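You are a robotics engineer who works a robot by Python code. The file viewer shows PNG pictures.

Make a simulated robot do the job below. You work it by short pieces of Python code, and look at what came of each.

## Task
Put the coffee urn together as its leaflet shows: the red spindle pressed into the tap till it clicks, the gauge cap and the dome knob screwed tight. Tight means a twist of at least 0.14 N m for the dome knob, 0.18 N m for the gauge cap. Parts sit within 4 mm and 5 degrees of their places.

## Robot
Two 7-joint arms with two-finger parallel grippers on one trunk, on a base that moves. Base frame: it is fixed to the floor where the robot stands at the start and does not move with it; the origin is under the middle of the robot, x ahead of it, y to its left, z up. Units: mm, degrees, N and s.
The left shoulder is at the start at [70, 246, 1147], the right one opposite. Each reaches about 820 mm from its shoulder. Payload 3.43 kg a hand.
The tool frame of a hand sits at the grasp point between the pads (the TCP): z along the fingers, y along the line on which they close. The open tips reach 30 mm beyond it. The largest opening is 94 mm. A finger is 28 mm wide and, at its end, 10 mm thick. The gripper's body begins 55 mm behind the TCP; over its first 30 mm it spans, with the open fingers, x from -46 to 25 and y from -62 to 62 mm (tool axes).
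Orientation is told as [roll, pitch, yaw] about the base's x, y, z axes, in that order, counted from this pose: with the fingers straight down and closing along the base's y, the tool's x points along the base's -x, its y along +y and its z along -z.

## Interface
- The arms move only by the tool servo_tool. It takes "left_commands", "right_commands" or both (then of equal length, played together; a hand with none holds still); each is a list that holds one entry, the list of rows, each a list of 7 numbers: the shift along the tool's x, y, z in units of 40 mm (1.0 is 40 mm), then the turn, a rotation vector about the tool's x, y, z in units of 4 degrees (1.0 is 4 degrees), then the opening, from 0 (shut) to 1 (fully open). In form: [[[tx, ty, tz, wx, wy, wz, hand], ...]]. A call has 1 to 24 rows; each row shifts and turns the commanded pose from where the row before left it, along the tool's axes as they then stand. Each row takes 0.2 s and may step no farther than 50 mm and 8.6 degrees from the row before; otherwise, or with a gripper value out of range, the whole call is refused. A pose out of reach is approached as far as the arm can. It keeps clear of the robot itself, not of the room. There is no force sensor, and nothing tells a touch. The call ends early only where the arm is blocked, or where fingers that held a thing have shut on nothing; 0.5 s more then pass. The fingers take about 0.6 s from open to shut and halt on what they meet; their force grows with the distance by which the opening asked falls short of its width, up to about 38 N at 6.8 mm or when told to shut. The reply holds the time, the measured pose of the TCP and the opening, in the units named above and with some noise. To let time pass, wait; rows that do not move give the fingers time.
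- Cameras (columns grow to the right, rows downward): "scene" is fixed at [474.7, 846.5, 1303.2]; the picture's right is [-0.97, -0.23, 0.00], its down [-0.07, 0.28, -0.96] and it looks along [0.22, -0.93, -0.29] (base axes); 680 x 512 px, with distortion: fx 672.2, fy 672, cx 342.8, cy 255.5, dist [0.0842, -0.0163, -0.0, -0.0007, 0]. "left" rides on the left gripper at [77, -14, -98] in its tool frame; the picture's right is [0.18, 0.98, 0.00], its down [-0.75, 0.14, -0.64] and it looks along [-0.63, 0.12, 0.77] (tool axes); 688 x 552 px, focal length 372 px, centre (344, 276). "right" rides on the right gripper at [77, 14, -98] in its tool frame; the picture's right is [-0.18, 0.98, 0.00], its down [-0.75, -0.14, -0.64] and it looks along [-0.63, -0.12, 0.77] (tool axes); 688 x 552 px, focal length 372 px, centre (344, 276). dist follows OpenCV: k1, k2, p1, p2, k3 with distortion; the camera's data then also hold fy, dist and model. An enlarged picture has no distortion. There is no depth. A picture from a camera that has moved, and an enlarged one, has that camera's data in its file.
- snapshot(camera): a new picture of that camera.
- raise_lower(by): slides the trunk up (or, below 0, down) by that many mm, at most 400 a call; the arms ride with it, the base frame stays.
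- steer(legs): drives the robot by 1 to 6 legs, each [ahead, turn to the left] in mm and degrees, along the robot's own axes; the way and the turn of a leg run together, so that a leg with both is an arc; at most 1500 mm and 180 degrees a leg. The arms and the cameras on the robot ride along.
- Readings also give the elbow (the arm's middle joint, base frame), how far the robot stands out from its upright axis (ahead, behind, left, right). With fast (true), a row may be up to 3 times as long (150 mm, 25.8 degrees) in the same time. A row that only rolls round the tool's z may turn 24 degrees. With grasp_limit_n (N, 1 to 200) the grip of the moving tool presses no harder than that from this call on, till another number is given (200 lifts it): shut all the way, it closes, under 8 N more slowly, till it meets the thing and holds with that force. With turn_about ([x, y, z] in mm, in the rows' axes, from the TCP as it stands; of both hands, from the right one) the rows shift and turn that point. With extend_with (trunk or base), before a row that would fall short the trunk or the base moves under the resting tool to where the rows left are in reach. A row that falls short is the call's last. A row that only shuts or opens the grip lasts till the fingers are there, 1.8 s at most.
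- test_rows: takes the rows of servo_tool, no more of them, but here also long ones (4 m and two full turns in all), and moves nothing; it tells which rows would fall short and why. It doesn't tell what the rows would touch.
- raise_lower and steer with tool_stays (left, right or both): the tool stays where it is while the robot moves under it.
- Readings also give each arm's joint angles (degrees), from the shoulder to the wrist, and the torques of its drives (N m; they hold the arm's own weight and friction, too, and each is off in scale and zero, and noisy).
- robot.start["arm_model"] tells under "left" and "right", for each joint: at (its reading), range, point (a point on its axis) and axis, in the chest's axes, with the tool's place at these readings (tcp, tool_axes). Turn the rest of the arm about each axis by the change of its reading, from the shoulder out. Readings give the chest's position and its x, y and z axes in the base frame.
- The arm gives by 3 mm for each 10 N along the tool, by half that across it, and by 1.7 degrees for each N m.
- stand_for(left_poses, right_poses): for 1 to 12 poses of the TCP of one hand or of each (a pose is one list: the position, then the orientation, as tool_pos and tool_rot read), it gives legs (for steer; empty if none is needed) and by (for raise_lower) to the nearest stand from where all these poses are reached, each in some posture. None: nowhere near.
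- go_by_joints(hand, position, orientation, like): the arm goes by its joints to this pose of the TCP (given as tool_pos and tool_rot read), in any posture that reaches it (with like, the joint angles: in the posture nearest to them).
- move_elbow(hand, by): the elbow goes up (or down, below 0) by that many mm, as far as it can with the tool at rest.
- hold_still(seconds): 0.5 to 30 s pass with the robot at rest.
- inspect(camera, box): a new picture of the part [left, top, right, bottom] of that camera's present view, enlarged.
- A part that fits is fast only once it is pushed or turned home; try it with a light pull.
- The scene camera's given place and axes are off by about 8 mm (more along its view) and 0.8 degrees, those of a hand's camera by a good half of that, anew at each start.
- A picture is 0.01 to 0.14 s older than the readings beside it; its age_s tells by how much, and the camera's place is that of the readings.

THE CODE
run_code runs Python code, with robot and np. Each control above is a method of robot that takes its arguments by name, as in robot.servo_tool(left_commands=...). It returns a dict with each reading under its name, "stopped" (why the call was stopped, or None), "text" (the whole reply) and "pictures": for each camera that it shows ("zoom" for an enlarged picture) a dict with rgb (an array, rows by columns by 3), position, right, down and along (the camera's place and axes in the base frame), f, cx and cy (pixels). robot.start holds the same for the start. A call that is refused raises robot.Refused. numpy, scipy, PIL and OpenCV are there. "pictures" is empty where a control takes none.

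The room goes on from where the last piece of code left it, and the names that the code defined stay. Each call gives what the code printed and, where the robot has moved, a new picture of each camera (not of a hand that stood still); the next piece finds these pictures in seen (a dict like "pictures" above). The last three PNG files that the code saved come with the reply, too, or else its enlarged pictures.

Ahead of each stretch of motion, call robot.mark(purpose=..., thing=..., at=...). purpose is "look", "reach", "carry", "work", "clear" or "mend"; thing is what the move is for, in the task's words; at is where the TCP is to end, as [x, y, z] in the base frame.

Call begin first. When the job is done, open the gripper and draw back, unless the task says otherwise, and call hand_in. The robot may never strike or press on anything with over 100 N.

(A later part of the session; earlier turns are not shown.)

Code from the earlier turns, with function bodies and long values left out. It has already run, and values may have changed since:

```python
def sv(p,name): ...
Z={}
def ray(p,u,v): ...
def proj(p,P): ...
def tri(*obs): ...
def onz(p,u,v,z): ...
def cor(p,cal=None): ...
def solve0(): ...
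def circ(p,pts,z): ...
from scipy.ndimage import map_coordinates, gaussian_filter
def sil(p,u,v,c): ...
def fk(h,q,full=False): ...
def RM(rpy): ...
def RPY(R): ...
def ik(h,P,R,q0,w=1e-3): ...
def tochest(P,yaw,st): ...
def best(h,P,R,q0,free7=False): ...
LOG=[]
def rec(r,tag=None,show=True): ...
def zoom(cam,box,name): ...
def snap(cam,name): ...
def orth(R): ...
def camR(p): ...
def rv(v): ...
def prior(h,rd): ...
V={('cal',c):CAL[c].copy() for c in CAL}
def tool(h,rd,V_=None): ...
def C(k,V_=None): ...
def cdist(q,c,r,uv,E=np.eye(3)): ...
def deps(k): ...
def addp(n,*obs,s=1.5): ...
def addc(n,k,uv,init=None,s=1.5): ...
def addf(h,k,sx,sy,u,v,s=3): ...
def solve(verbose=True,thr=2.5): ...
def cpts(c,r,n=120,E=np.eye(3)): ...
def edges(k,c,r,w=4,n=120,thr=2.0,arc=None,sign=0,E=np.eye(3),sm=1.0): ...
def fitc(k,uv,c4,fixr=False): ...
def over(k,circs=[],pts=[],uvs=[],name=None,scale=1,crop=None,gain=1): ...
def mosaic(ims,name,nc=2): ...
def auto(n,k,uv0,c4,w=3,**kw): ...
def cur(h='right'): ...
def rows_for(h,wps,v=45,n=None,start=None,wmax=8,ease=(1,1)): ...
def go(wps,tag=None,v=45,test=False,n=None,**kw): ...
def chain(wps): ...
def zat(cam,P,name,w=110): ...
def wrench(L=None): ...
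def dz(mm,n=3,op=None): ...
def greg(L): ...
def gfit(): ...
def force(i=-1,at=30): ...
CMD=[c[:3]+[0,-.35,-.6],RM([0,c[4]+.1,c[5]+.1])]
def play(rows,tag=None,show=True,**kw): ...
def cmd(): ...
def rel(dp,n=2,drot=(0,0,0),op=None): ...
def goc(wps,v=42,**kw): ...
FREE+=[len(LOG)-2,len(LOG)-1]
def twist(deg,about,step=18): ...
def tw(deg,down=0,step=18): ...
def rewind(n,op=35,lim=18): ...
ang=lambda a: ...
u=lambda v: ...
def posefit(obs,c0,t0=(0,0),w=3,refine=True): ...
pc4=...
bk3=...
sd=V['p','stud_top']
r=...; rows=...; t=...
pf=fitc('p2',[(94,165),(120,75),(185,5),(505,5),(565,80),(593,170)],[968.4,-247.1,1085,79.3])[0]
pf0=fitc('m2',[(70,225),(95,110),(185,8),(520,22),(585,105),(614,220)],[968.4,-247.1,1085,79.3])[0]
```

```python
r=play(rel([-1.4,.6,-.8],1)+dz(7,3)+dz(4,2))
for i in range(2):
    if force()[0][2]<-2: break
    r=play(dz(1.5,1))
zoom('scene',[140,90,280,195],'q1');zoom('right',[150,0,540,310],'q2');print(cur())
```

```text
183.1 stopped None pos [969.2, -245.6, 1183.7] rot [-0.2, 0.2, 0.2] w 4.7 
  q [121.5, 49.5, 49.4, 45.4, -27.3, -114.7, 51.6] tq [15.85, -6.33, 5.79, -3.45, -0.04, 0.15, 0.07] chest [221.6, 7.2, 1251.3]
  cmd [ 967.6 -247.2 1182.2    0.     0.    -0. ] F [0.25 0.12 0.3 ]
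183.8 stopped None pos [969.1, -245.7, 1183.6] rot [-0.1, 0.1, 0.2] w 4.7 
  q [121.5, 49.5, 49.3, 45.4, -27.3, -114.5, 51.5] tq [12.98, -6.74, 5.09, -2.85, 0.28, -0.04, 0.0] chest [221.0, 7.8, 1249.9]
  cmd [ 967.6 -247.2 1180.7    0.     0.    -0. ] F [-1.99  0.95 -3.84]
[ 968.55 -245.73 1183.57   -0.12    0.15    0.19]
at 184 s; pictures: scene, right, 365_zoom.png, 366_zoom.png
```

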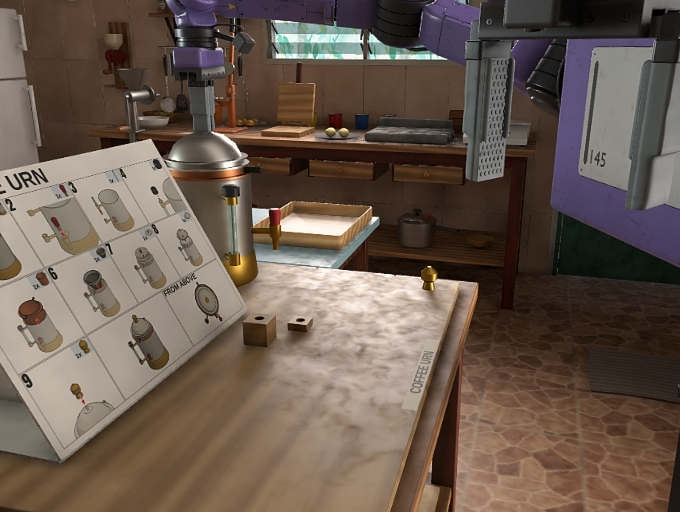

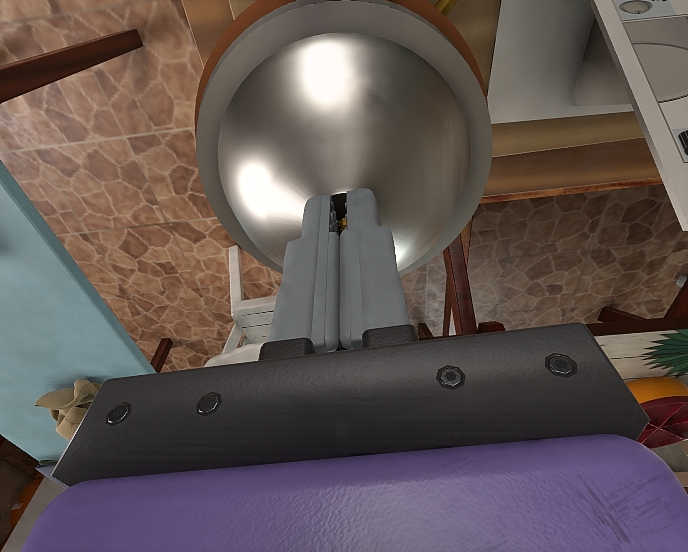

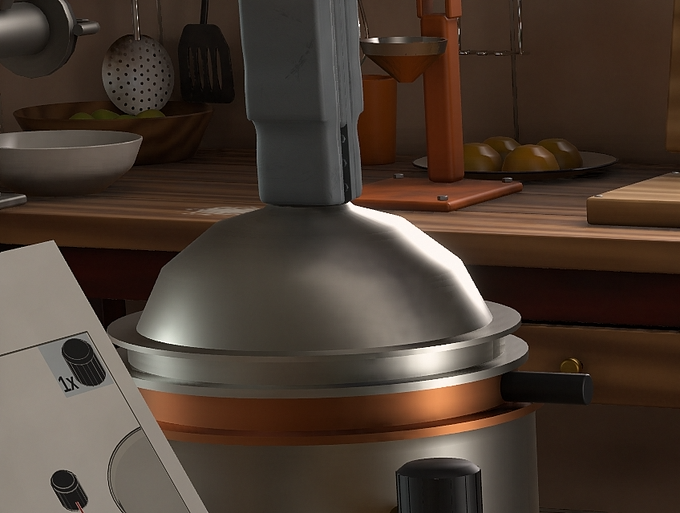

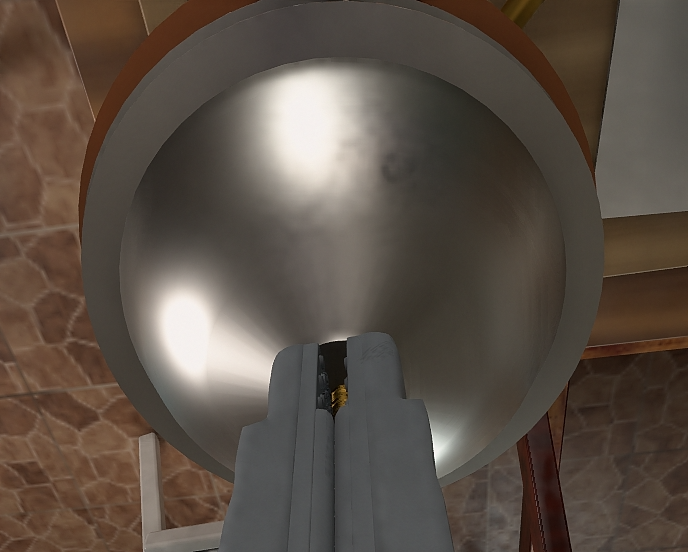

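```python
robot.mark(purpose="clear",thing="dome",at=[969,-246,1208])
r=play([[0,0,-2/40,0,0,0,26/94],[0,0,0,0,0,0,26/94]]+dz(-24,2,op=40));FREE.append(len(LOG)-1)
zoom('scene',[150,100,265,187],'r1');zoom('right',[150,0,540,310],'r2');zat('right',[970,-247,1160],'r3',115);print(cur())
```

```text
185.1 stopped None pos [969.3, -246.1, 1206.2] rot [-0.1, 0.1, 0.2] w 39.4 
  q [121.4, 48.6, 52.7, 42.5, -26.6, -119.5, 53.4] tq [15.79, -6.93, 5.52, -3.68, 0.07, -0.05, 0.08] chest [221.5, 7.2, 1253.3]
  cmd [ 967.6 -247.2 1206.7    0.     0.    -0. ] F [-1.07 -0.    1.06]
[ 968.88 -246.45 1205.9    -0.08    0.17    0.17]
at 185 s; pictures: scene, right, 369_zoom.png, 370_zoom.png, 371_zoom.png
```

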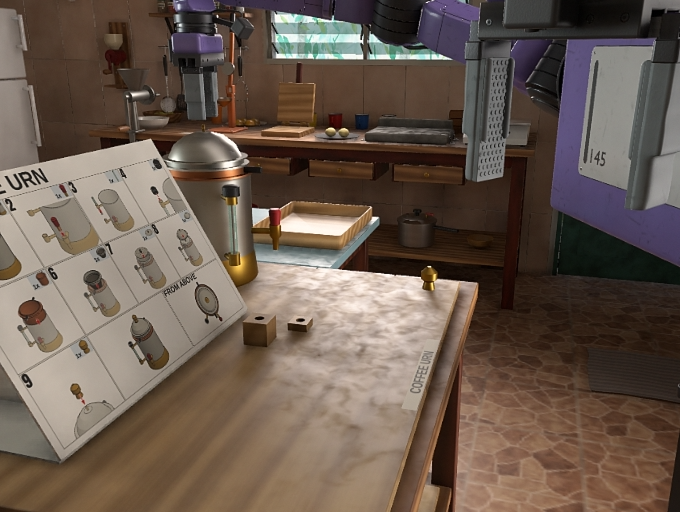

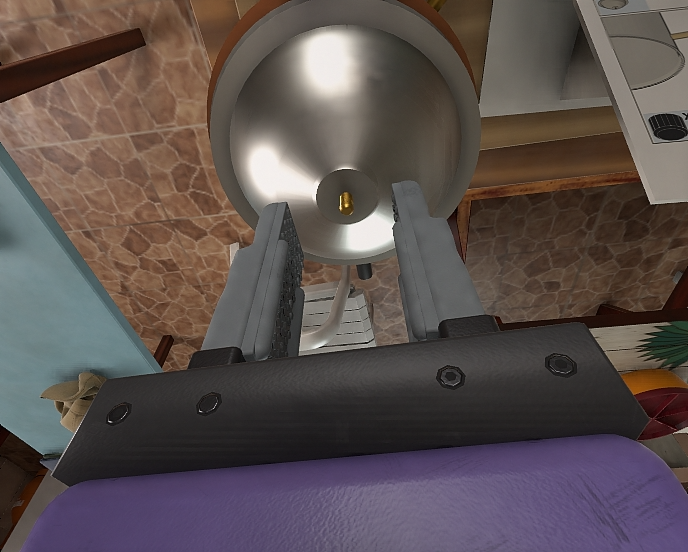

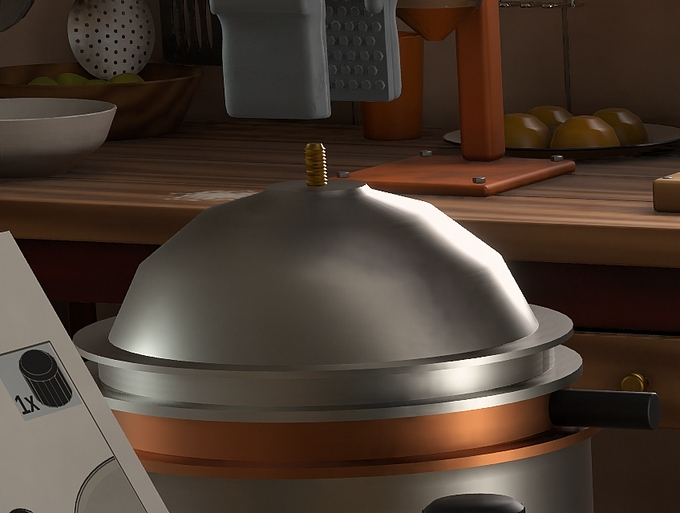

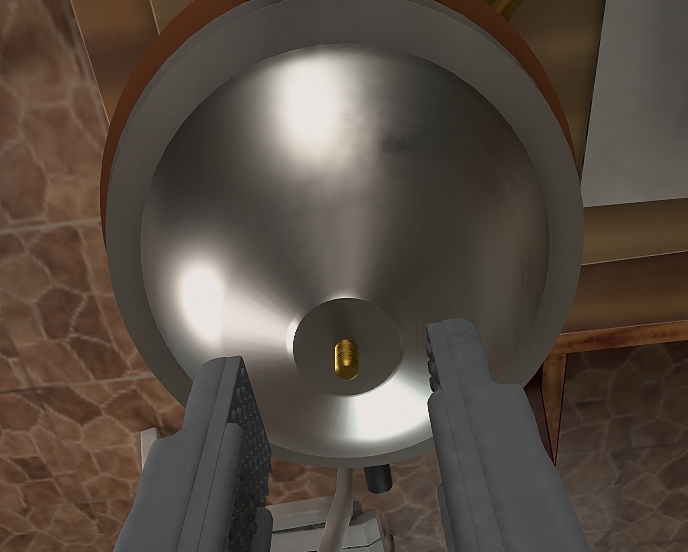

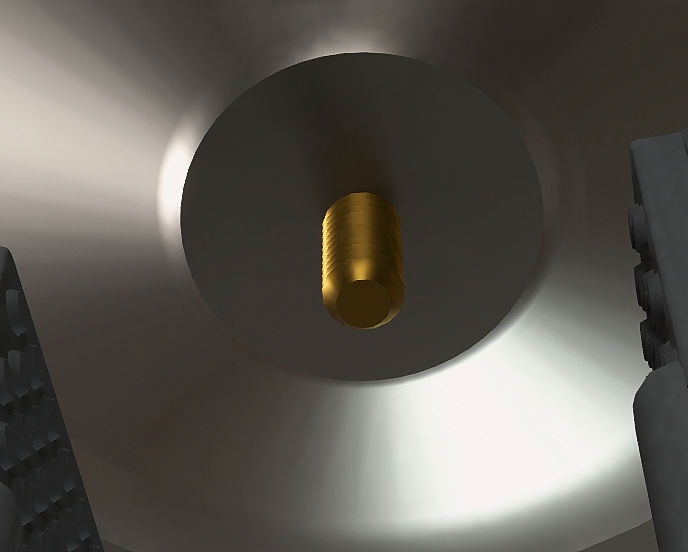

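```python
addp('stud2',('r1',315,144),('r3',363,303.5))
addc('flat2','r3',[(362,52),(180,215),(544,220),(360,381),(235,100),(490,100),(230,330),(490,333)],[970,-246.5,1153,14.3],s=2)
addc('flat2','r1',[(266,187),(367,184)],s=1.5)
addf('right','r1',1,-1,388,101,s=3)
solve(['stud2','flat2','knob_top','knob_sh',len(LOG)-1])
kc=(V['p','knob_top'][:2]+V['c','knob_sh'][:2])/2
for n_,uv in dict(cyl_bot=(497,337),neck=(495,345),foot=(493,390)).items():
    rr_={'cyl_bot':14,'neck':8,'foot':11}[n_];o,d=ray(C('U1'),*uv);print(n_,o+d*(kc[1]+rr_-o[1])/d[1])
robot.mark(purpose="reach",thing="dome knob",at=[*kc,936])
def drive(legs):
    e0=cur()-cmd();r=rec(robot.steer(legs=legs));snap('right',f'dr{len(LOG)}');c=cur()-e0
    CMD[0]=c[:3];CMD[1]=RM([0,0,c[5]]);print(cmd(),r['robot x, y, heading']);return r
r=drive([[-65,0]])
rows=goc([[760,-272,1150,0,0,40,44],[kc[0]+14,kc[1],1005,0,0,96,48],[kc[0],kc[1]-.5,970,0,0,100,48]])
t=robot.test_rows(right_commands=[rows+dz(35,1)])['text'];print(len(rows),t)
if t.startswith('every'):
    r=play(rows)
    zat('scene',[*kc,935],'t1',115);zoom('right',[260,130,430,290],'t2');print(cur())
    P,T=tool('right',len(LOG)-1);w=r['right_gripper_width']/2+.75
    for k in ['t1','t2']: print(k,proj(C(k),V['p','knob_top']),[(sx,sy,proj(C(k),P+T@np.array([sx*13.8,sy*w,30]))[0].round(0)) for sx in(1,-1) for sy in (1,-1)])
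```

```text
cost 141.7 big: [('pot_fl@A6', np.float64(3.4)), ("('st', 'right', 67)", np.float64(3.0))]
('p', 'knob_top') [ 577.65 -269.43  931.54] +- [0.4 0.5 0.8]
('c', 'knob_sh') [ 577.47 -269.27  921.2    14.06] +- [0.4 0.5 0.8 0.1]
('p', 'stud2') [ 969.75 -245.57 1164.7 ] +- [0.6 0.7 0.9]
('st', 'right', 95) [ 0.03  0.05 -0.38 -0.   -0.    0.  ] +- [0.5 0.7 0.5 0.1 0.1 0.1]
('c', 'flat2') [ 969.57 -245.47 1153.08   14.02] +- [0.7 0.7 1.1 0.1]
cyl_bot [ 575.57 -255.35  909.38]
neck [ 576.62 -261.35  904.71]
foot [ 576.38 -258.35  891.78]
187.0 stopped None pos [910.4, -272.1, 1206.2] rot [-0.1, 0.1, 0.2] w 39.4 
  q [121.4, 48.5, 52.7, 42.4, -26.6, -119.6, 53.4] tq [15.69, -6.3, 5.72, -2.82, -0.08, 0.11, 0.04] chest [161.7, -19.4, 1252.0]
[ 908.03 -273.17 1207.38    0.      0.      0.09] [163.7, -19.1, 24.7]
15 every row is in reach
190.7 stopped None pos [579.9, -272.3, 971.4] rot [0.1, -0.2, 100.1] w 48.6 
  q [133.6, 133.9, 39.6, 139.7, -74.4, -127.9, -14.3] tq [1.15, -6.37, 6.3, 3.85, -0.14, 0.09, -0.02] chest [162.0, -20.0, 1251.1]
  cmd [ 577.56 -269.85  970.      0.      0.    100.  ] F [ 0.16 -0.1   0.99]
[ 579.63 -271.63  970.83    0.08   -0.21  100.11]
t1 [[339.77 267.14]] [(1, 1, array([417., 221.])), (1, -1, array([247., 219.])), (-1, 1, array([426., 250.])), (-1, -1, array([252., 247.]))]
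t2 [[356.89 294.9 ]] [(1, 1, array([544., 178.])), (1, -1, array([106., 253.])), (-1, 1, array([561., 382.])), (-1, -1, array([169., 442.]))]
at 191 s; pictures: scene, right, left, 377_zoom.png, 378_zoom.png
```

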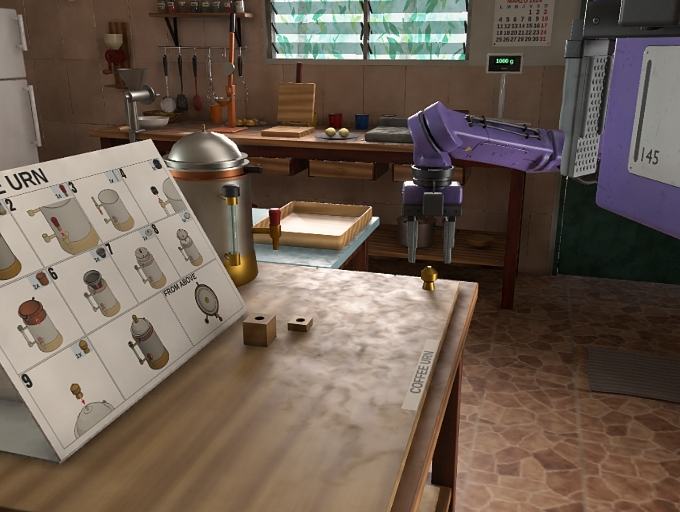

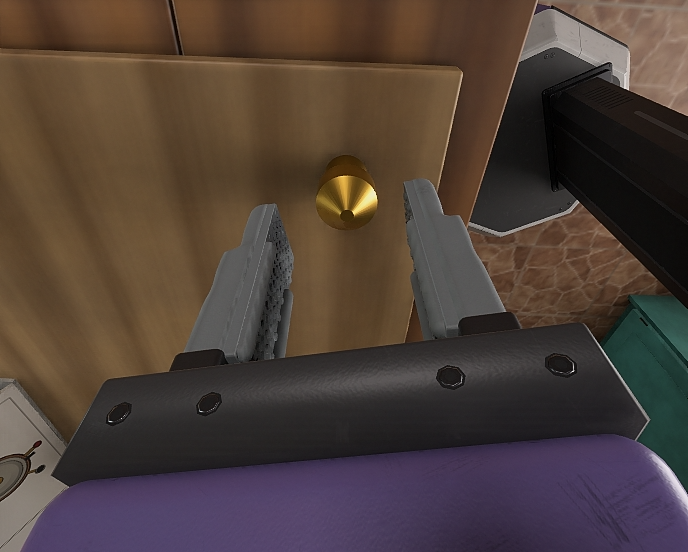

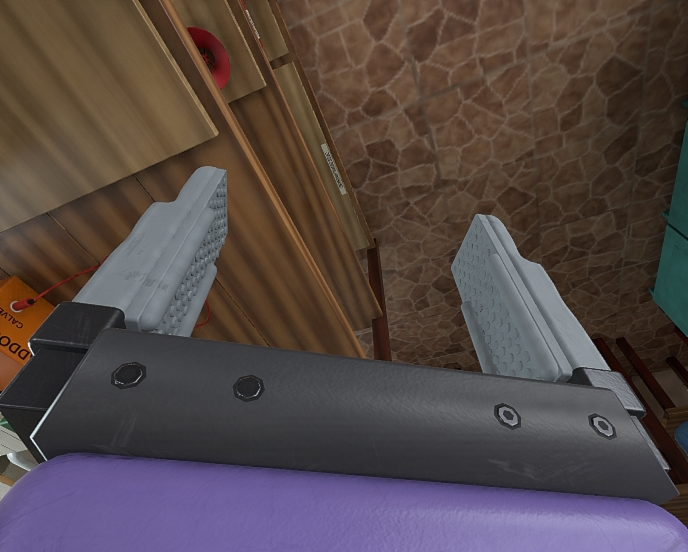

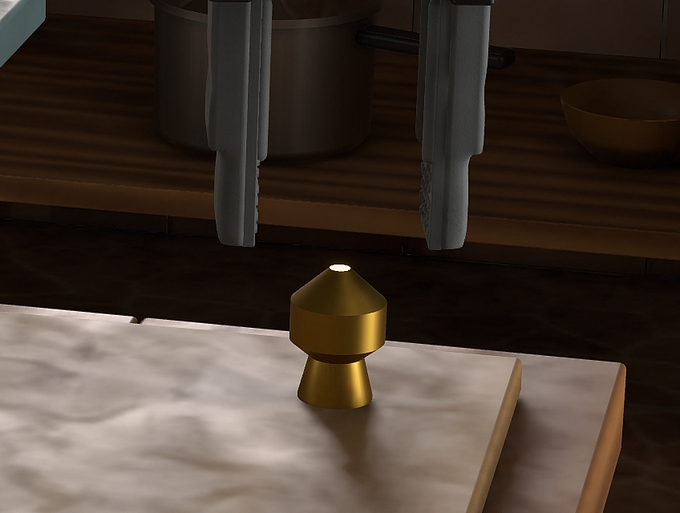

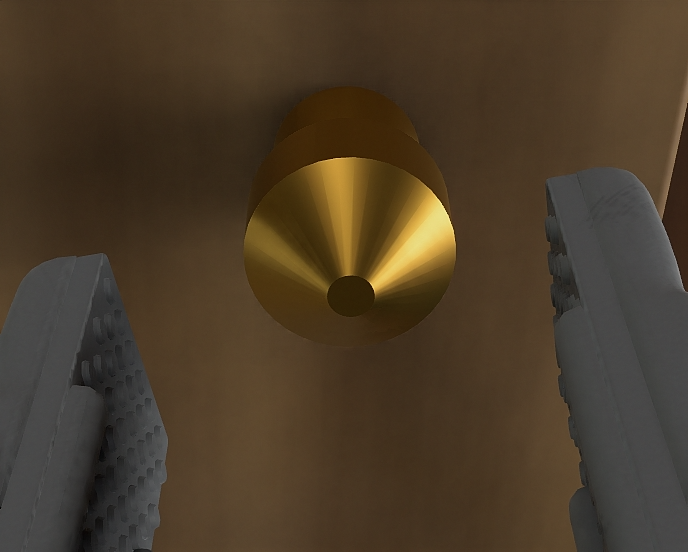

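```python
FREE.append(len(LOG)-1)
addp('knob_top',('t2',351,296),s=2);addf('right','t1',-1,1,429,250,s=2);addf('right','t1',-1,-1,254,247,s=2)
r=play(goc([[577.0,-269.3,935,0,0,100,38]],v=14)+[[0,0,0,0,0,0,0]],grasp_limit_n=200)
zat('scene',[*kc,935],'u1_',115);zoom('right',[260,130,430,300],'u2_');print(cur())
```

```text
192.5 stopped None pos [579.3, -272.2, 935.2] rot [0.3, 0.2, 99.9] w 26.2 
  q [131.3, 132.7, 34.4, 137.0, -84.6, -117.6, -19.9] tq [1.69, -6.78, 6.23, 3.95, -0.06, 0.02, 0.01] chest [161.9, -19.9, 1251.0]
  cmd [ 577.  -269.3  935.     0.     0.   100. ] F [ 0.09 -0.14  0.73]
[ 579.09 -271.67  935.82    0.29    0.22   99.94]
at 193 s; pictures: scene, right, 381_zoom.png, 382_zoom.png
```

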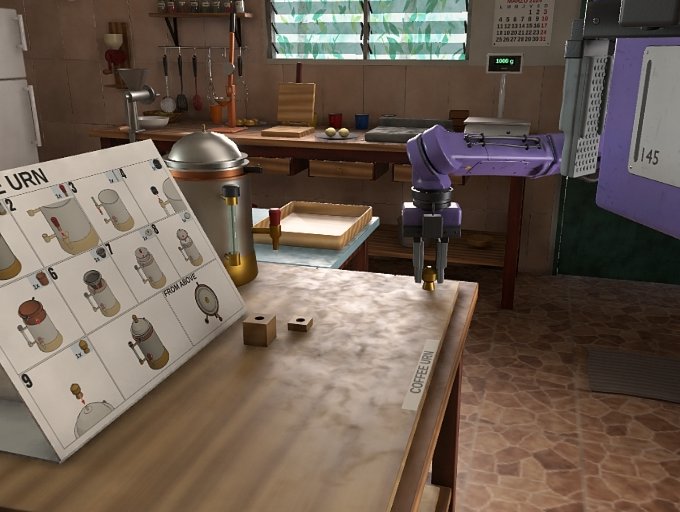

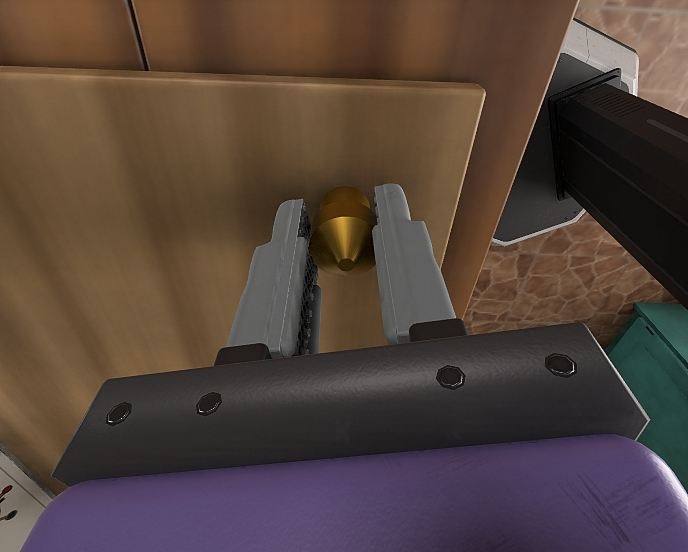

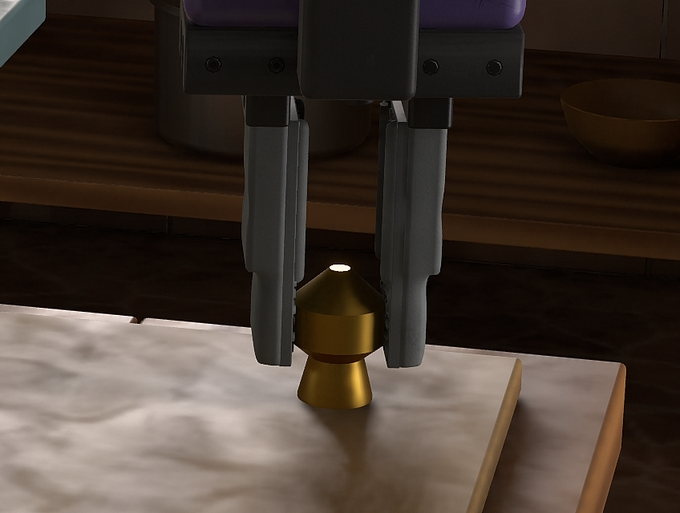

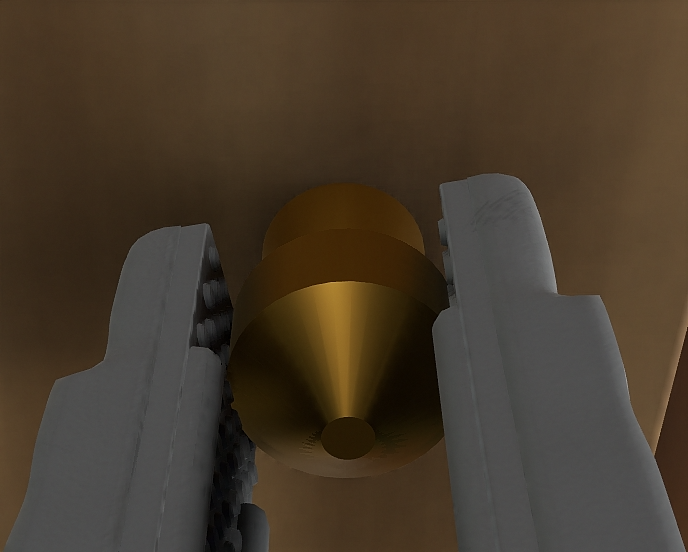

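```python
addp('knob_g',('u1_',340,267.5),('u2_',348.5,438.5),s=1.5)
solve(['knob_g','knob_top',len(LOG)-1]);P,T=tool('right',len(LOG)-1);kn_t=T.T@(V['p','knob_g']-P);knb_t=T.T@(V['p','knob_g']-[0,0,40]-P);print(cur(),kn_t,knb_t)
robot.mark(purpose="carry",thing="dome knob",at=[970,-245.5,1208])
rows=goc([[586,-269,968,0,0,102],[690,-270,1130,0,0,138],[790,-273,1215,0,0,170]])
t=robot.test_rows(right_commands=[rows])['text'];print(len(rows),t)
if t.startswith('every'):
    r=play(rows);snap('right','v0')
    r=drive([[63,0]])
    print(r['text'][:200])
```

```text
cost 147.2 big: [('pot_fl@A6', np.float64(3.4)), ("('st', 'right', 67)", np.float64(2.9))]
('p', 'knob_top') [ 577.89 -269.39  931.55] +- [0.4 0.4 0.8]
('p', 'knob_g') [ 578.06 -269.73  931.33] +- [0.4 0.8 0.9]
('st', 'right', 98) [-0.56 -0.04 -0.02 -0.    0.    0.  ] +- [0.5 0.7 0.7 0.1 0.1 0.1]
[ 578.53 -271.71  935.79    0.29    0.22   99.94] [-2.05  0.1   4.46] [-2.21 -0.1  44.46]
12 every row is in reach
195.5 stopped None pos [790.5, -271.2, 1214.8] rot [0.3, -0.2, 170.2] w 26.2 
  q [138.8, 75.2, 56.7, 87.7, -30.5, -132.6, -86.5] tq [10.15, -10.4, 9.18, -1.79, -0.13, 0.11, 0.0] chest [162.8, -19.7, 1252.4]
  cmd [ 790. -273. 1215.    0.    0.  170.] F [0.88 0.25 0.6 ]
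197.4 stopped None pos [848.7, -247.2, 1214.6] rot [0.3, -0.2, 170.2] w 26.2 
  q [138.8, 75.3, 56.7, 87.8, -30.5, -132.7, -86.5] tq [10.34, -10.39, 8.73, -1.95, 0.05, -0.04, 0.05] chest [218.7, 6.4, 1252.4]
[ 847.13 -248.5  1215.44    0.      0.    169.97] [218.1, 8.0, 24.4]
clock: 197.4
left_tool_pos: [435.0, 421.3, 1244.4]
left_tool_rot: [-0.2, -0.3, 55.2]
left_gripper_width: 93.8
left_joint angles: [155.3, 71.3, 53.4, 123.2, 74.1, 127.6, -146.3]
left_joint torques: [7.
at 197 s; pictures: scene, right, left
```

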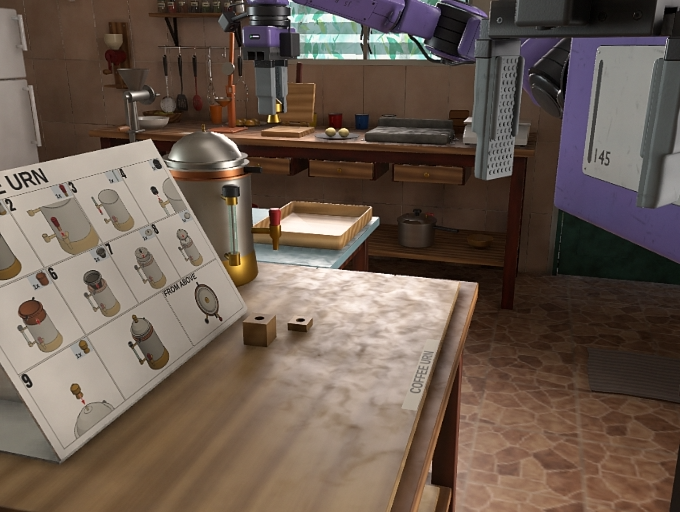

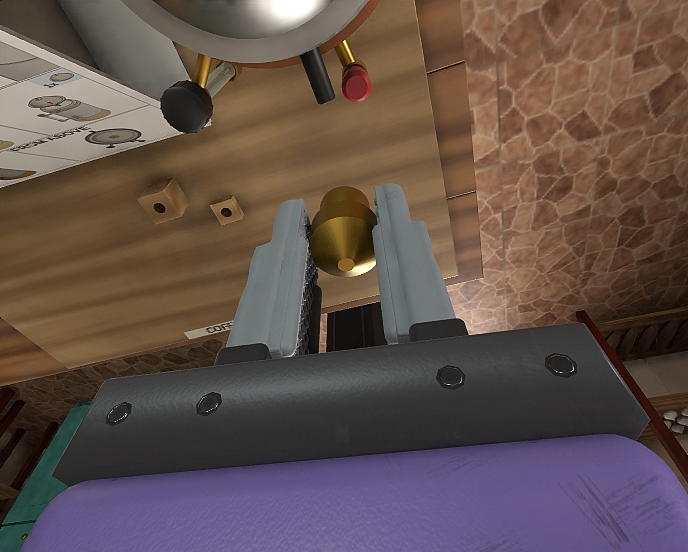

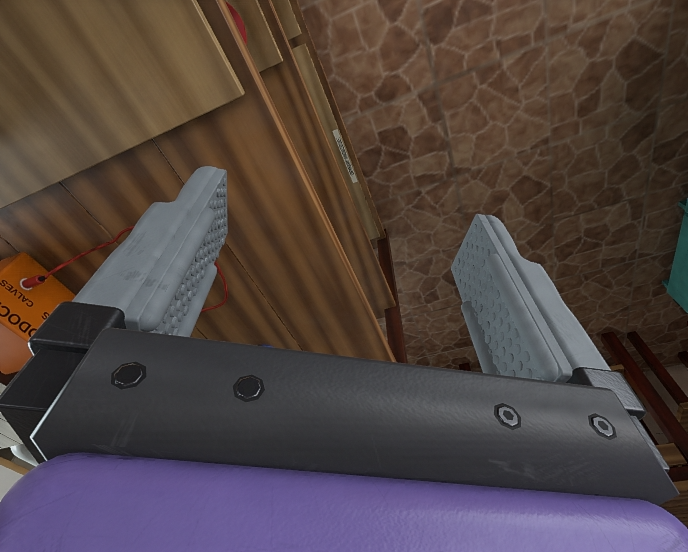

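```python
FREE+=[len(LOG)-2,len(LOG)-1]
rows=goc([[970.4,-245.8,1220,0,0,205]],v=34)+dz(7.5,2)
t=robot.test_rows(right_commands=[rows+dz(6,1)+[[0,0,0,0,0,85/4,0]]*4])['text'];print(len(rows),t)
if robot.test_rows(right_commands=[rows])['text'].startswith('every'):
    r=play(rows)
    zoom('scene',[150,85,260,168],'w1');zoom('right',[260,130,430,300],'w2');print(cur())
    P,T=tool('right',len(LOG)-1);print(P+T@knb_t)
    mosaic([over('w1',[V['c','flat2']],[V['p','stud2']],crop=[220,110,440,290],scale=3),over('w2',[V['c','flat2']],gain=1.3)],'m1.png')
```

```text
9 every row is in reach
199.7 stopped None pos [972.1, -243.6, 1211.6] rot [0.2, 0.1, -154.9] w 26.2 
  q [115.9, 48.4, 65.8, 39.0, -32.3, -125.1, -148.4] tq [15.7, -5.0, 5.44, -1.83, -0.11, 0.15, 0.07] chest [218.6, 6.5, 1252.4]
  cmd [ 970.4 -245.8 1212.5    0.     0.  -155. ] F [ 0.38 -0.1  -0.47]
[ 971.42 -243.66 1211.61    0.16    0.02 -154.93]
[ 969.45 -244.61 1167.15]
at 200 s; pictures: scene, right, m1.png
```

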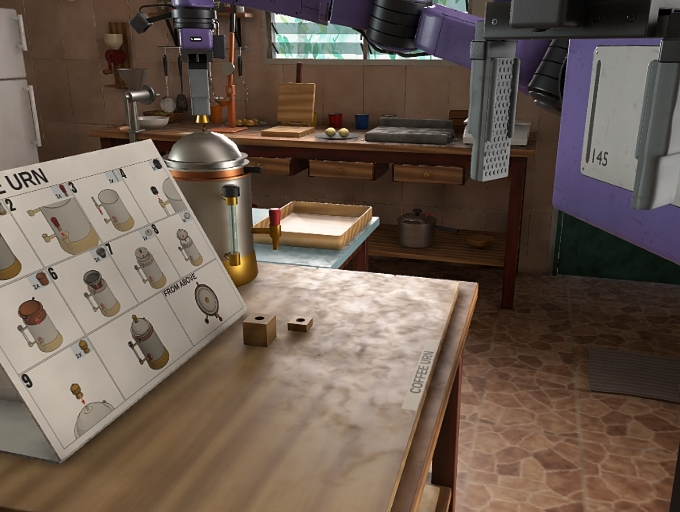

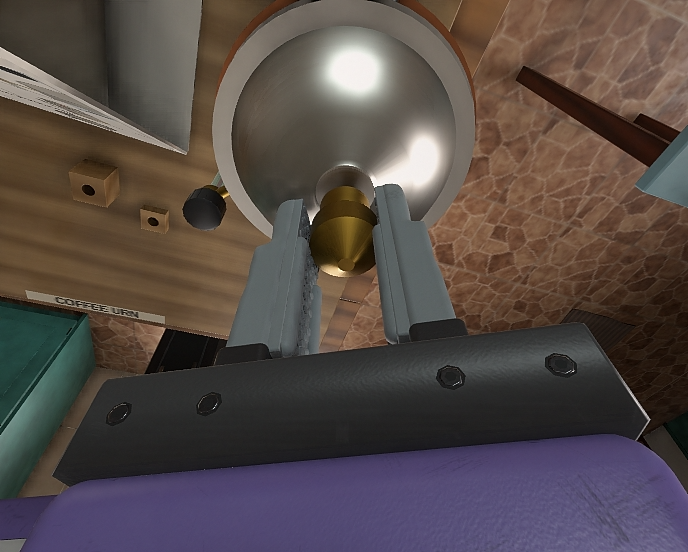

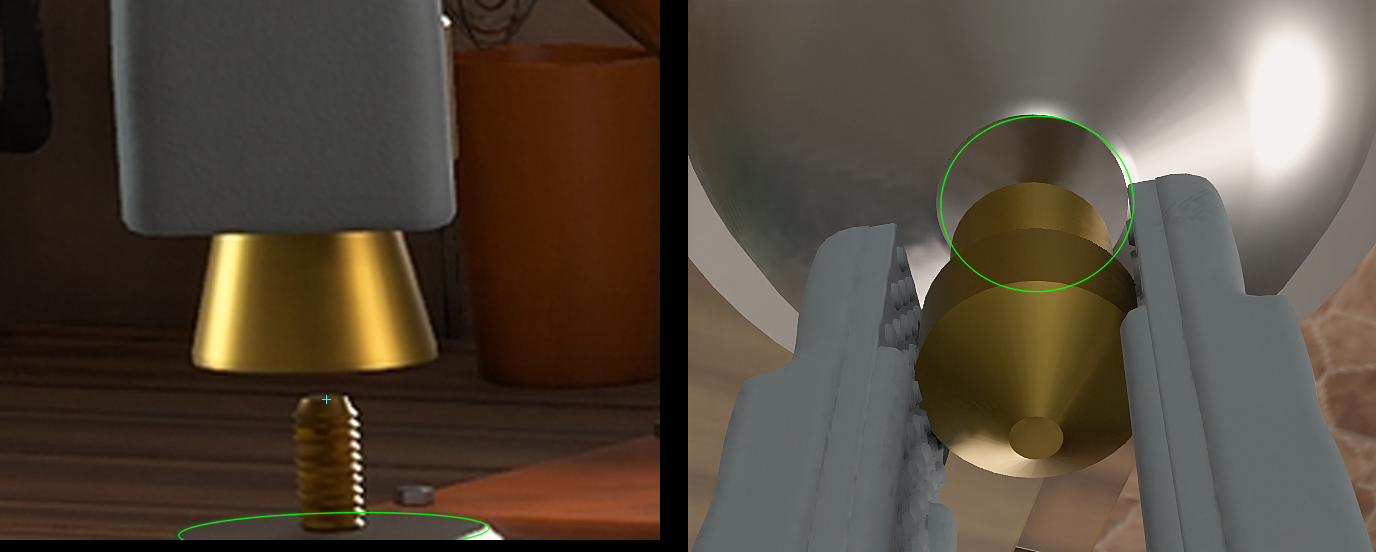

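```python
FREE.append(len(LOG)-1)
cr=lambda x,y:((x+.5)/3-.5+220,(y+.5)/3-.5+110)
I=auto('flat2','w2',[(346,114),(248,203),(440,195),(275,141),(415,140)],V['c','flat2'],arc=[(-60,110)])
I2=auto('kfoot','w2',[(344,182),(264,243),(423,245),(290,202),(400,203)],[970,-245,1168,10.8],arc=[(-50,100)])
addc('kfoot','w1',[cr(192,361),cr(439,356),cr(315,373)],s=.7)
solve(['flat2','stud2','kfoot',len(LOG)-1]);d=(V['c','flat2'][:2]+V['p','stud2'][:2])/2-V['c','kfoot'][:2];print(d)
P,T=tool('right',len(LOG)-1);print(T.T@(V['c','kfoot'][:3]-P))
if np.linalg.norm(d)<1.6:
    r=play(rel([d[0],d[1],-1.5],1)+dz(6,3))
    for i in range(4):
        if force()[0][2]<-3: break
        r=play(dz(2.2,1))
    zoom('scene',[150,85,260,168],'x1');zoom('right',[260,130,430,300],'x2');print(cur())
    mosaic([over('x1',[],[V['p','stud2']],crop=[220,130,440,310],scale=3),over('x2',gain=1.3)],'m1.png')
```

```text
flat2 w2 [ 969.93 -244.69 1152.6    13.98] 54 0.18
kfoot w2 [ 970.27 -244.31 1168.     10.96] 50 0.16
cost 145.9 big: [('pot_fl@A6', np.float64(3.4)), ("('st', 'right', 67)", np.float64(2.9))]
('p', 'stud2') [ 969.64 -245.19 1164.6 ] +- [0.5 0.5 0.9]
('c', 'flat2') [ 969.75 -245.13 1152.45   14.05] +- [0.4 0.5 0.9 0.1]
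('st', 'right', 101) [ 0.09 -0.33  0.38 -0.   -0.    0.  ] +- [0.5 0.5 0.6 0.1 0.1 0.1]
('c', 'kfoot') [ 970.22 -244.72 1168.26   11.04] +- [0.4 0.5 0.8 0.1]
[-0.52 -0.44]
[-1.5  -0.01 43.73]
201.0 stopped None pos [972.4, -244.6, 1203.8] rot [0.2, 0.0, -154.9] w 26.2 
  q [115.6, 49.1, 65.6, 40.3, -32.9, -123.8, -148.6] tq [15.46, -5.66, 6.01, -2.28, 0.18, 0.17, 0.03] chest [218.8, 6.1, 1252.3]
  cmd [ 969.88 -246.24 1205.      0.      0.   -155.  ] F [-0.47  0.72  0.07]
201.5 stopped None pos [970.5, -244.2, 1203.7] rot [0.3, 0.1, -154.9] w 26.2 
  q [115.7, 49.5, 65.5, 41.2, -33.2, -123.5, -148.4] tq [15.57, -5.59, 6.12, -1.56, 0.28, 0.28, 0.05] chest [218.7, 5.9, 1252.4]
  cmd [ 969.88 -246.24 1202.8     0.      0.   -155.  ] F [-0.66  1.4  -0.23]
202.0 stopped None pos [969.9, -244.9, 1202.1] rot [0.2, 0.1, -155.0] w 26.2 
  q [115.4, 49.5, 65.5, 41.1, -33.4, -122.9, -148.8] tq [13.75, -6.72, 5.57, -1.28, 0.54, 0.3, 0.02] chest [217.5, 6.7, 1252.0]
  cmd [ 969.88 -246.24 1200.6     0.      0.   -155.  ] F [-1.58  2.44 -3.31]
[ 970.12 -244.62 1201.78    0.17    0.15 -154.99]
at 202 s; pictures: scene, right, m1.png
```

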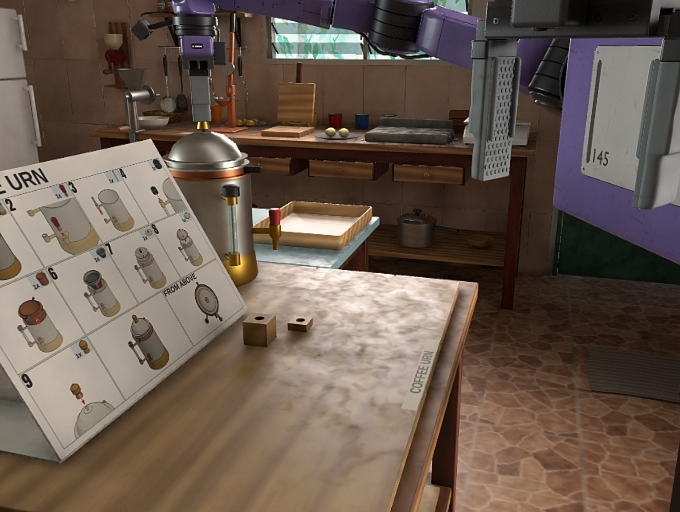

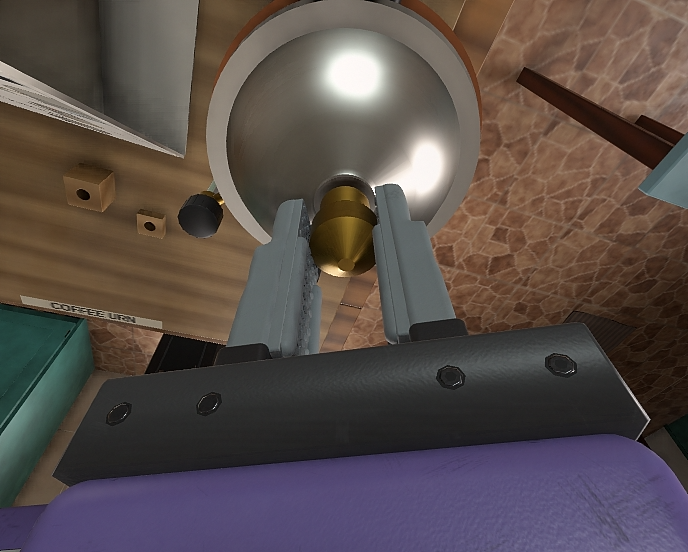

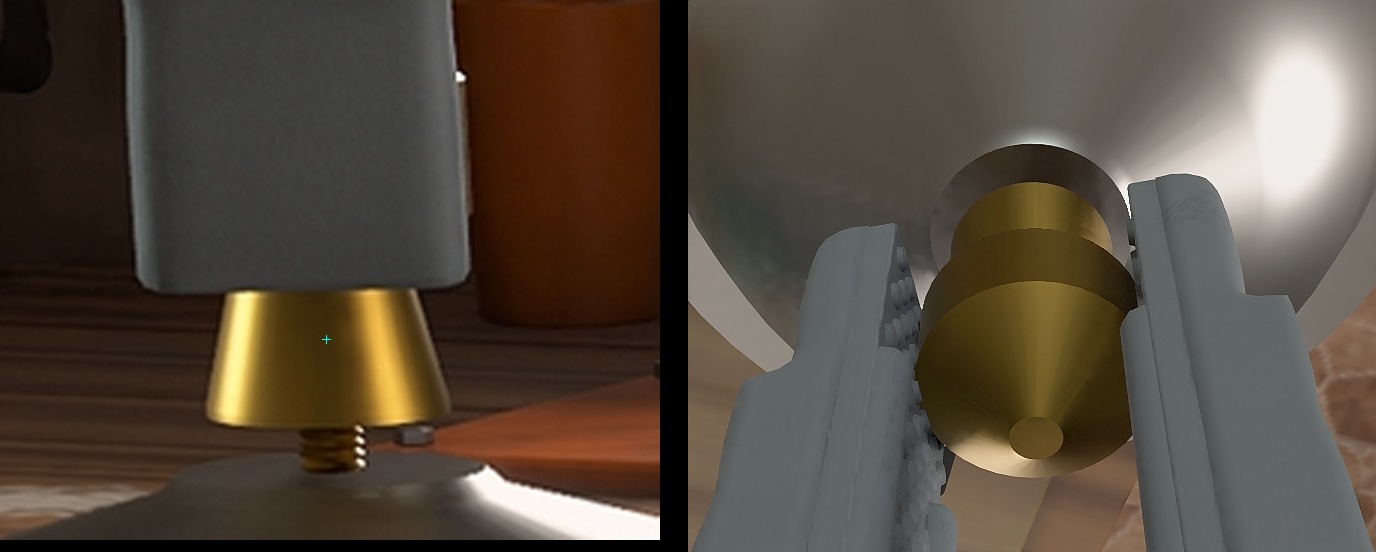

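```python
def gap(name):
    p=zoom('scene',[150,85,260,168],name);I=np.asarray(p['rgb']).astype(float);g=(I[255:300,300:312,0]-I[255:300,300:312,2]).mean(1)
    d=-np.gradient(gaussian_filter(g,.8));j=d.argmax();v=255+j+(d[j+1]-d[j-1])/2/(2*d[j]-d[j+1]-d[j-1]);return v
v0=gap('y0');print(v0)
robot.mark(purpose="work",thing="dome knob",at=[970,-245,1197])
r=play(rel([.2,-.1,-2.2],1))
r=twist(176,[-1.5,0,0],22);print('sunk',(gap('y1')-v0)/3.65)
if not r['stopped'] and r['right_joint torques'][6]<.16:
    r=twist(154,[-1.5,0,0],22);print('sunk',(gap('y2')-v0)/3.65)
zoom('right',[260,130,430,300],'y3')
mosaic([over('y2' if 'y2' in Z else 'y1',[],[V['p','stud2']],crop=[220,130,440,310],scale=3),over('y3',gain=1.3)],'m1.png')
```

```text
271.51467094063355
202.6 stopped None pos [969.8, -244.9, 1202.1] rot [0.2, 0.1, -155.0] w 26.2 
  q [115.6, 49.7, 65.5, 41.4, -33.5, -122.8, -148.7] tq [11.46, -5.38, 4.26, 0.05, 0.81, 0.33, 0.09] chest [217.7, 7.0, 1252.1]
  cmd [ 970.08 -246.34 1198.4     0.      0.   -155.  ] F [-3.22  3.33 -8.75]
204.9 stopped None pos [969.2, -245.3, 1200.6] rot [0.0, 0.2, 29.2] w 26.2 
  q [126.6, 44.2, 34.3, 42.4, -16.3, -111.9, 17.7] tq [12.56, -7.55, 4.15, -3.29, 0.52, 0.36, 0.09] chest [218.0, 6.4, 1252.8]
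  cmd [ 967.41 -247.7  1198.4     0.      0.     29.  ] F [-0.39  2.48 -6.18] twist 0.09
sunk 0.5585284112575745
206.9 stopped None pos [970.1, -243.6, 1200.3] rot [0.1, 0.1, -124.3] w 26.2 
  q [130.7, 33.6, 5.1, 41.6, 7.1, -103.6, 159.7] tq [12.55, -7.01, 2.35, -5.89, 0.3, 0.23, 0.08] chest [217.9, 7.0, 1250.6]
  cmd [ 969.58 -245.74 1198.4     0.      0.   -125.  ] F [ 0.07  1.23 -6.01] twist 0.08
sunk 1.0011134876916545
at 207 s; pictures: scene, right, m1.png
```

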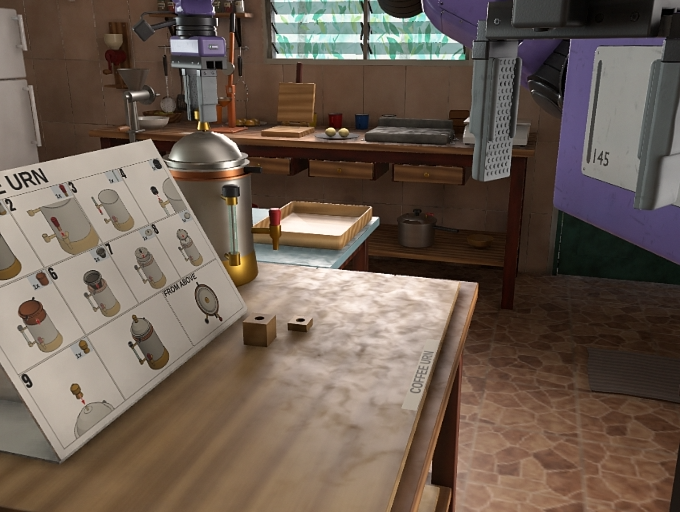

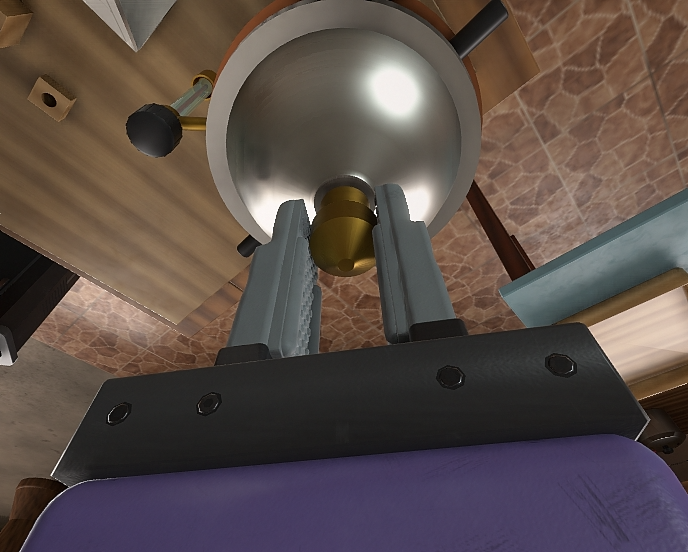

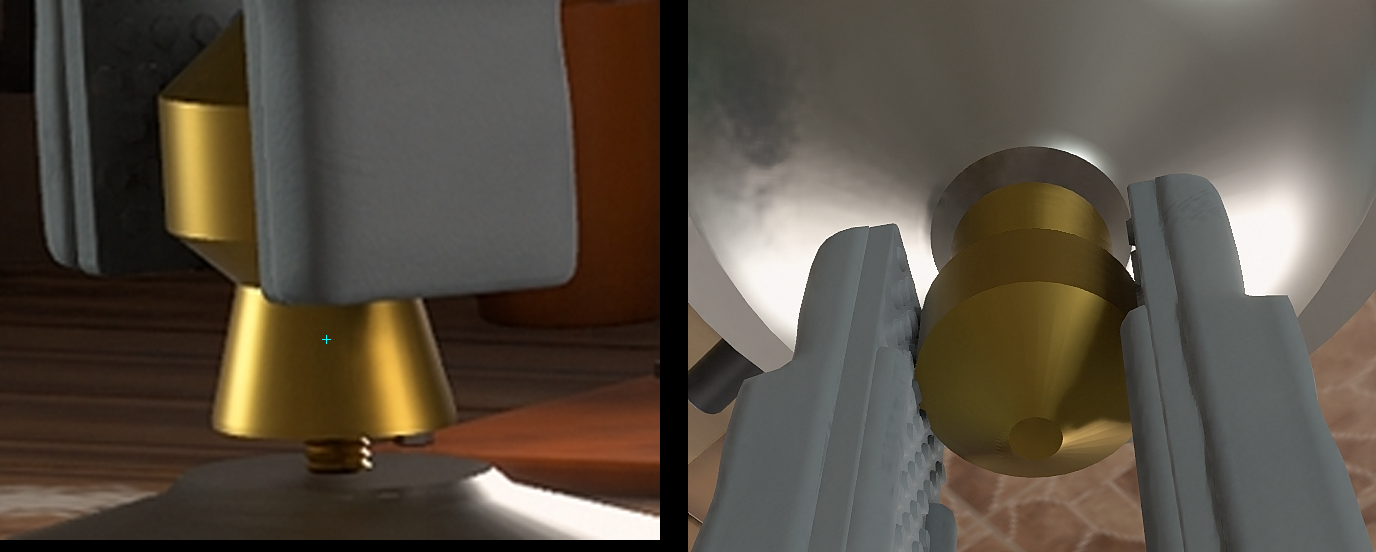

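```python
def regrip(z,deg=330):
    c=cmd();n=int(np.ceil(deg/23.8))
    rows=rel([968.7-c[0],-247.0-c[1],z-c[2]],1,op=38);rows[0][6]=38/94
    return play(rows+[[0,0,0,0,0,0,38/94]]+[[0,0,0,0,0,-deg/n/4,38/94]]*n+[[0,0,0,0,0,0,38/94],[0,0,0,0,0,0,0]])
def knob_off(name):
    zoom('right',[260,130,430,300],name);P,T=tool('right',len(LOG)-1);zs=1157.4+29.7-SUNK
    c=np.r_[(P+T@np.array([0,0,14]))[:2],zs,14.06]
    for w in (14,4):
        e=edges(name,c[:3],c[3],w=w,arc=[((RPY(T)[2]+120)%360,(RPY(T)[2]+120)%360+100),((RPY(T)[2]-50)%360,(RPY(T)[2]-50)%360+80)],thr=.8);c,res=fitc(name,e,c,True)
    o=T.T@(c[:3]-P);print('knob in tool',o,np.median(np.abs(res)).round(2));return o
SUNK=1.0
o0=knob_off('y4')
for i in range(2):
    r=regrip(1201.4-SUNK)
    o=knob_off(f'z{i}');ax=float(np.clip(o[0]-o0[0]-1.5,-1.5,1.5))
    r=play(dz(3.2,1),show=False)
    r=twist(330,[ax,0,0],22);SUNK=(gap(f'zz{i}')-v0)/3.65;print('sunk',SUNK)
    if r['stopped'] or r['right_joint torques'][6]>.16: break
zoom('right',[260,130,430,300],'y5')
mosaic([over(f'zz{i}',[],[V['p','stud2']],crop=[220,130,440,310],scale=3),over('y5',gain=1.3)],'m1.png')
```

```text
knob in tool [-2.01 -0.04 14.57] 0.12
211.1 stopped None pos [970.9, -243.4, 1198.7] rot [0.3, 0.0, -154.7] w 26.4 
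  q [115.9, 50.3, 65.1, 42.6, -33.7, -122.6, -148.6] tq [15.52, -4.77, 5.62, -2.11, -0.09, 0.01, 0.07] chest [218.8, 6.6, 1251.6]
  cmd [ 968.7 -247.  1200.4    0.     0.  -155. ] F [-0.58 -0.42 -0.38]
knob in tool [-1.56 -0.09 13.62] 0.19
215.3 stopped None pos [969.1, -243.7, 1197.5] rot [0.0, -0.1, -124.7] w 26.4 
  q [131.4, 33.6, 4.4, 42.7, 7.0, -102.9, 160.0] tq [14.33, -7.95, 2.57, -7.31, 0.26, 0.36, 0.08] chest [217.9, 6.4, 1251.2]
  cmd [ 968.35 -246.58 1197.2     0.      0.   -125.  ] F [ 1.1   1.01 -2.37] twist 0.08
sunk 1.8297435113959026
219.5 stopped None pos [971.3, -245.4, 1198.2] rot [0.1, -0.1, -154.8] w 26.4 
  q [115.6, 50.4, 65.2, 42.4, -33.6, -122.6, -148.7] tq [15.36, -6.04, 5.77, -2.22, 0.0, 0.1, 0.08] chest [219.0, 6.7, 1251.6]
  cmd [ 968.7  -247.   1199.57    0.      0.   -155.  ] F [-0.2   0.17 -0.29]
knob in tool [-1.84 -0.02 12.9 ] 0.15
223.9 stopped None pos [968.1, -243.1, 1198.0] rot [0.0, -0.1, -124.7] w 26.4 
  q [131.5, 33.1, 2.8, 43.0, 8.3, -102.2, 159.1] tq [15.02, -6.19, 1.71, -6.8, -0.16, 0.08, 0.09] chest [218.0, 6.8, 1252.6]
  cmd [ 968.26 -246.47 1196.37    0.      0.   -125.  ] F [ 0.11 -0.83 -2.66] twist 0.09
sunk 2.7166639891311206
at 224 s; pictures: scene, right, m1.png
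```

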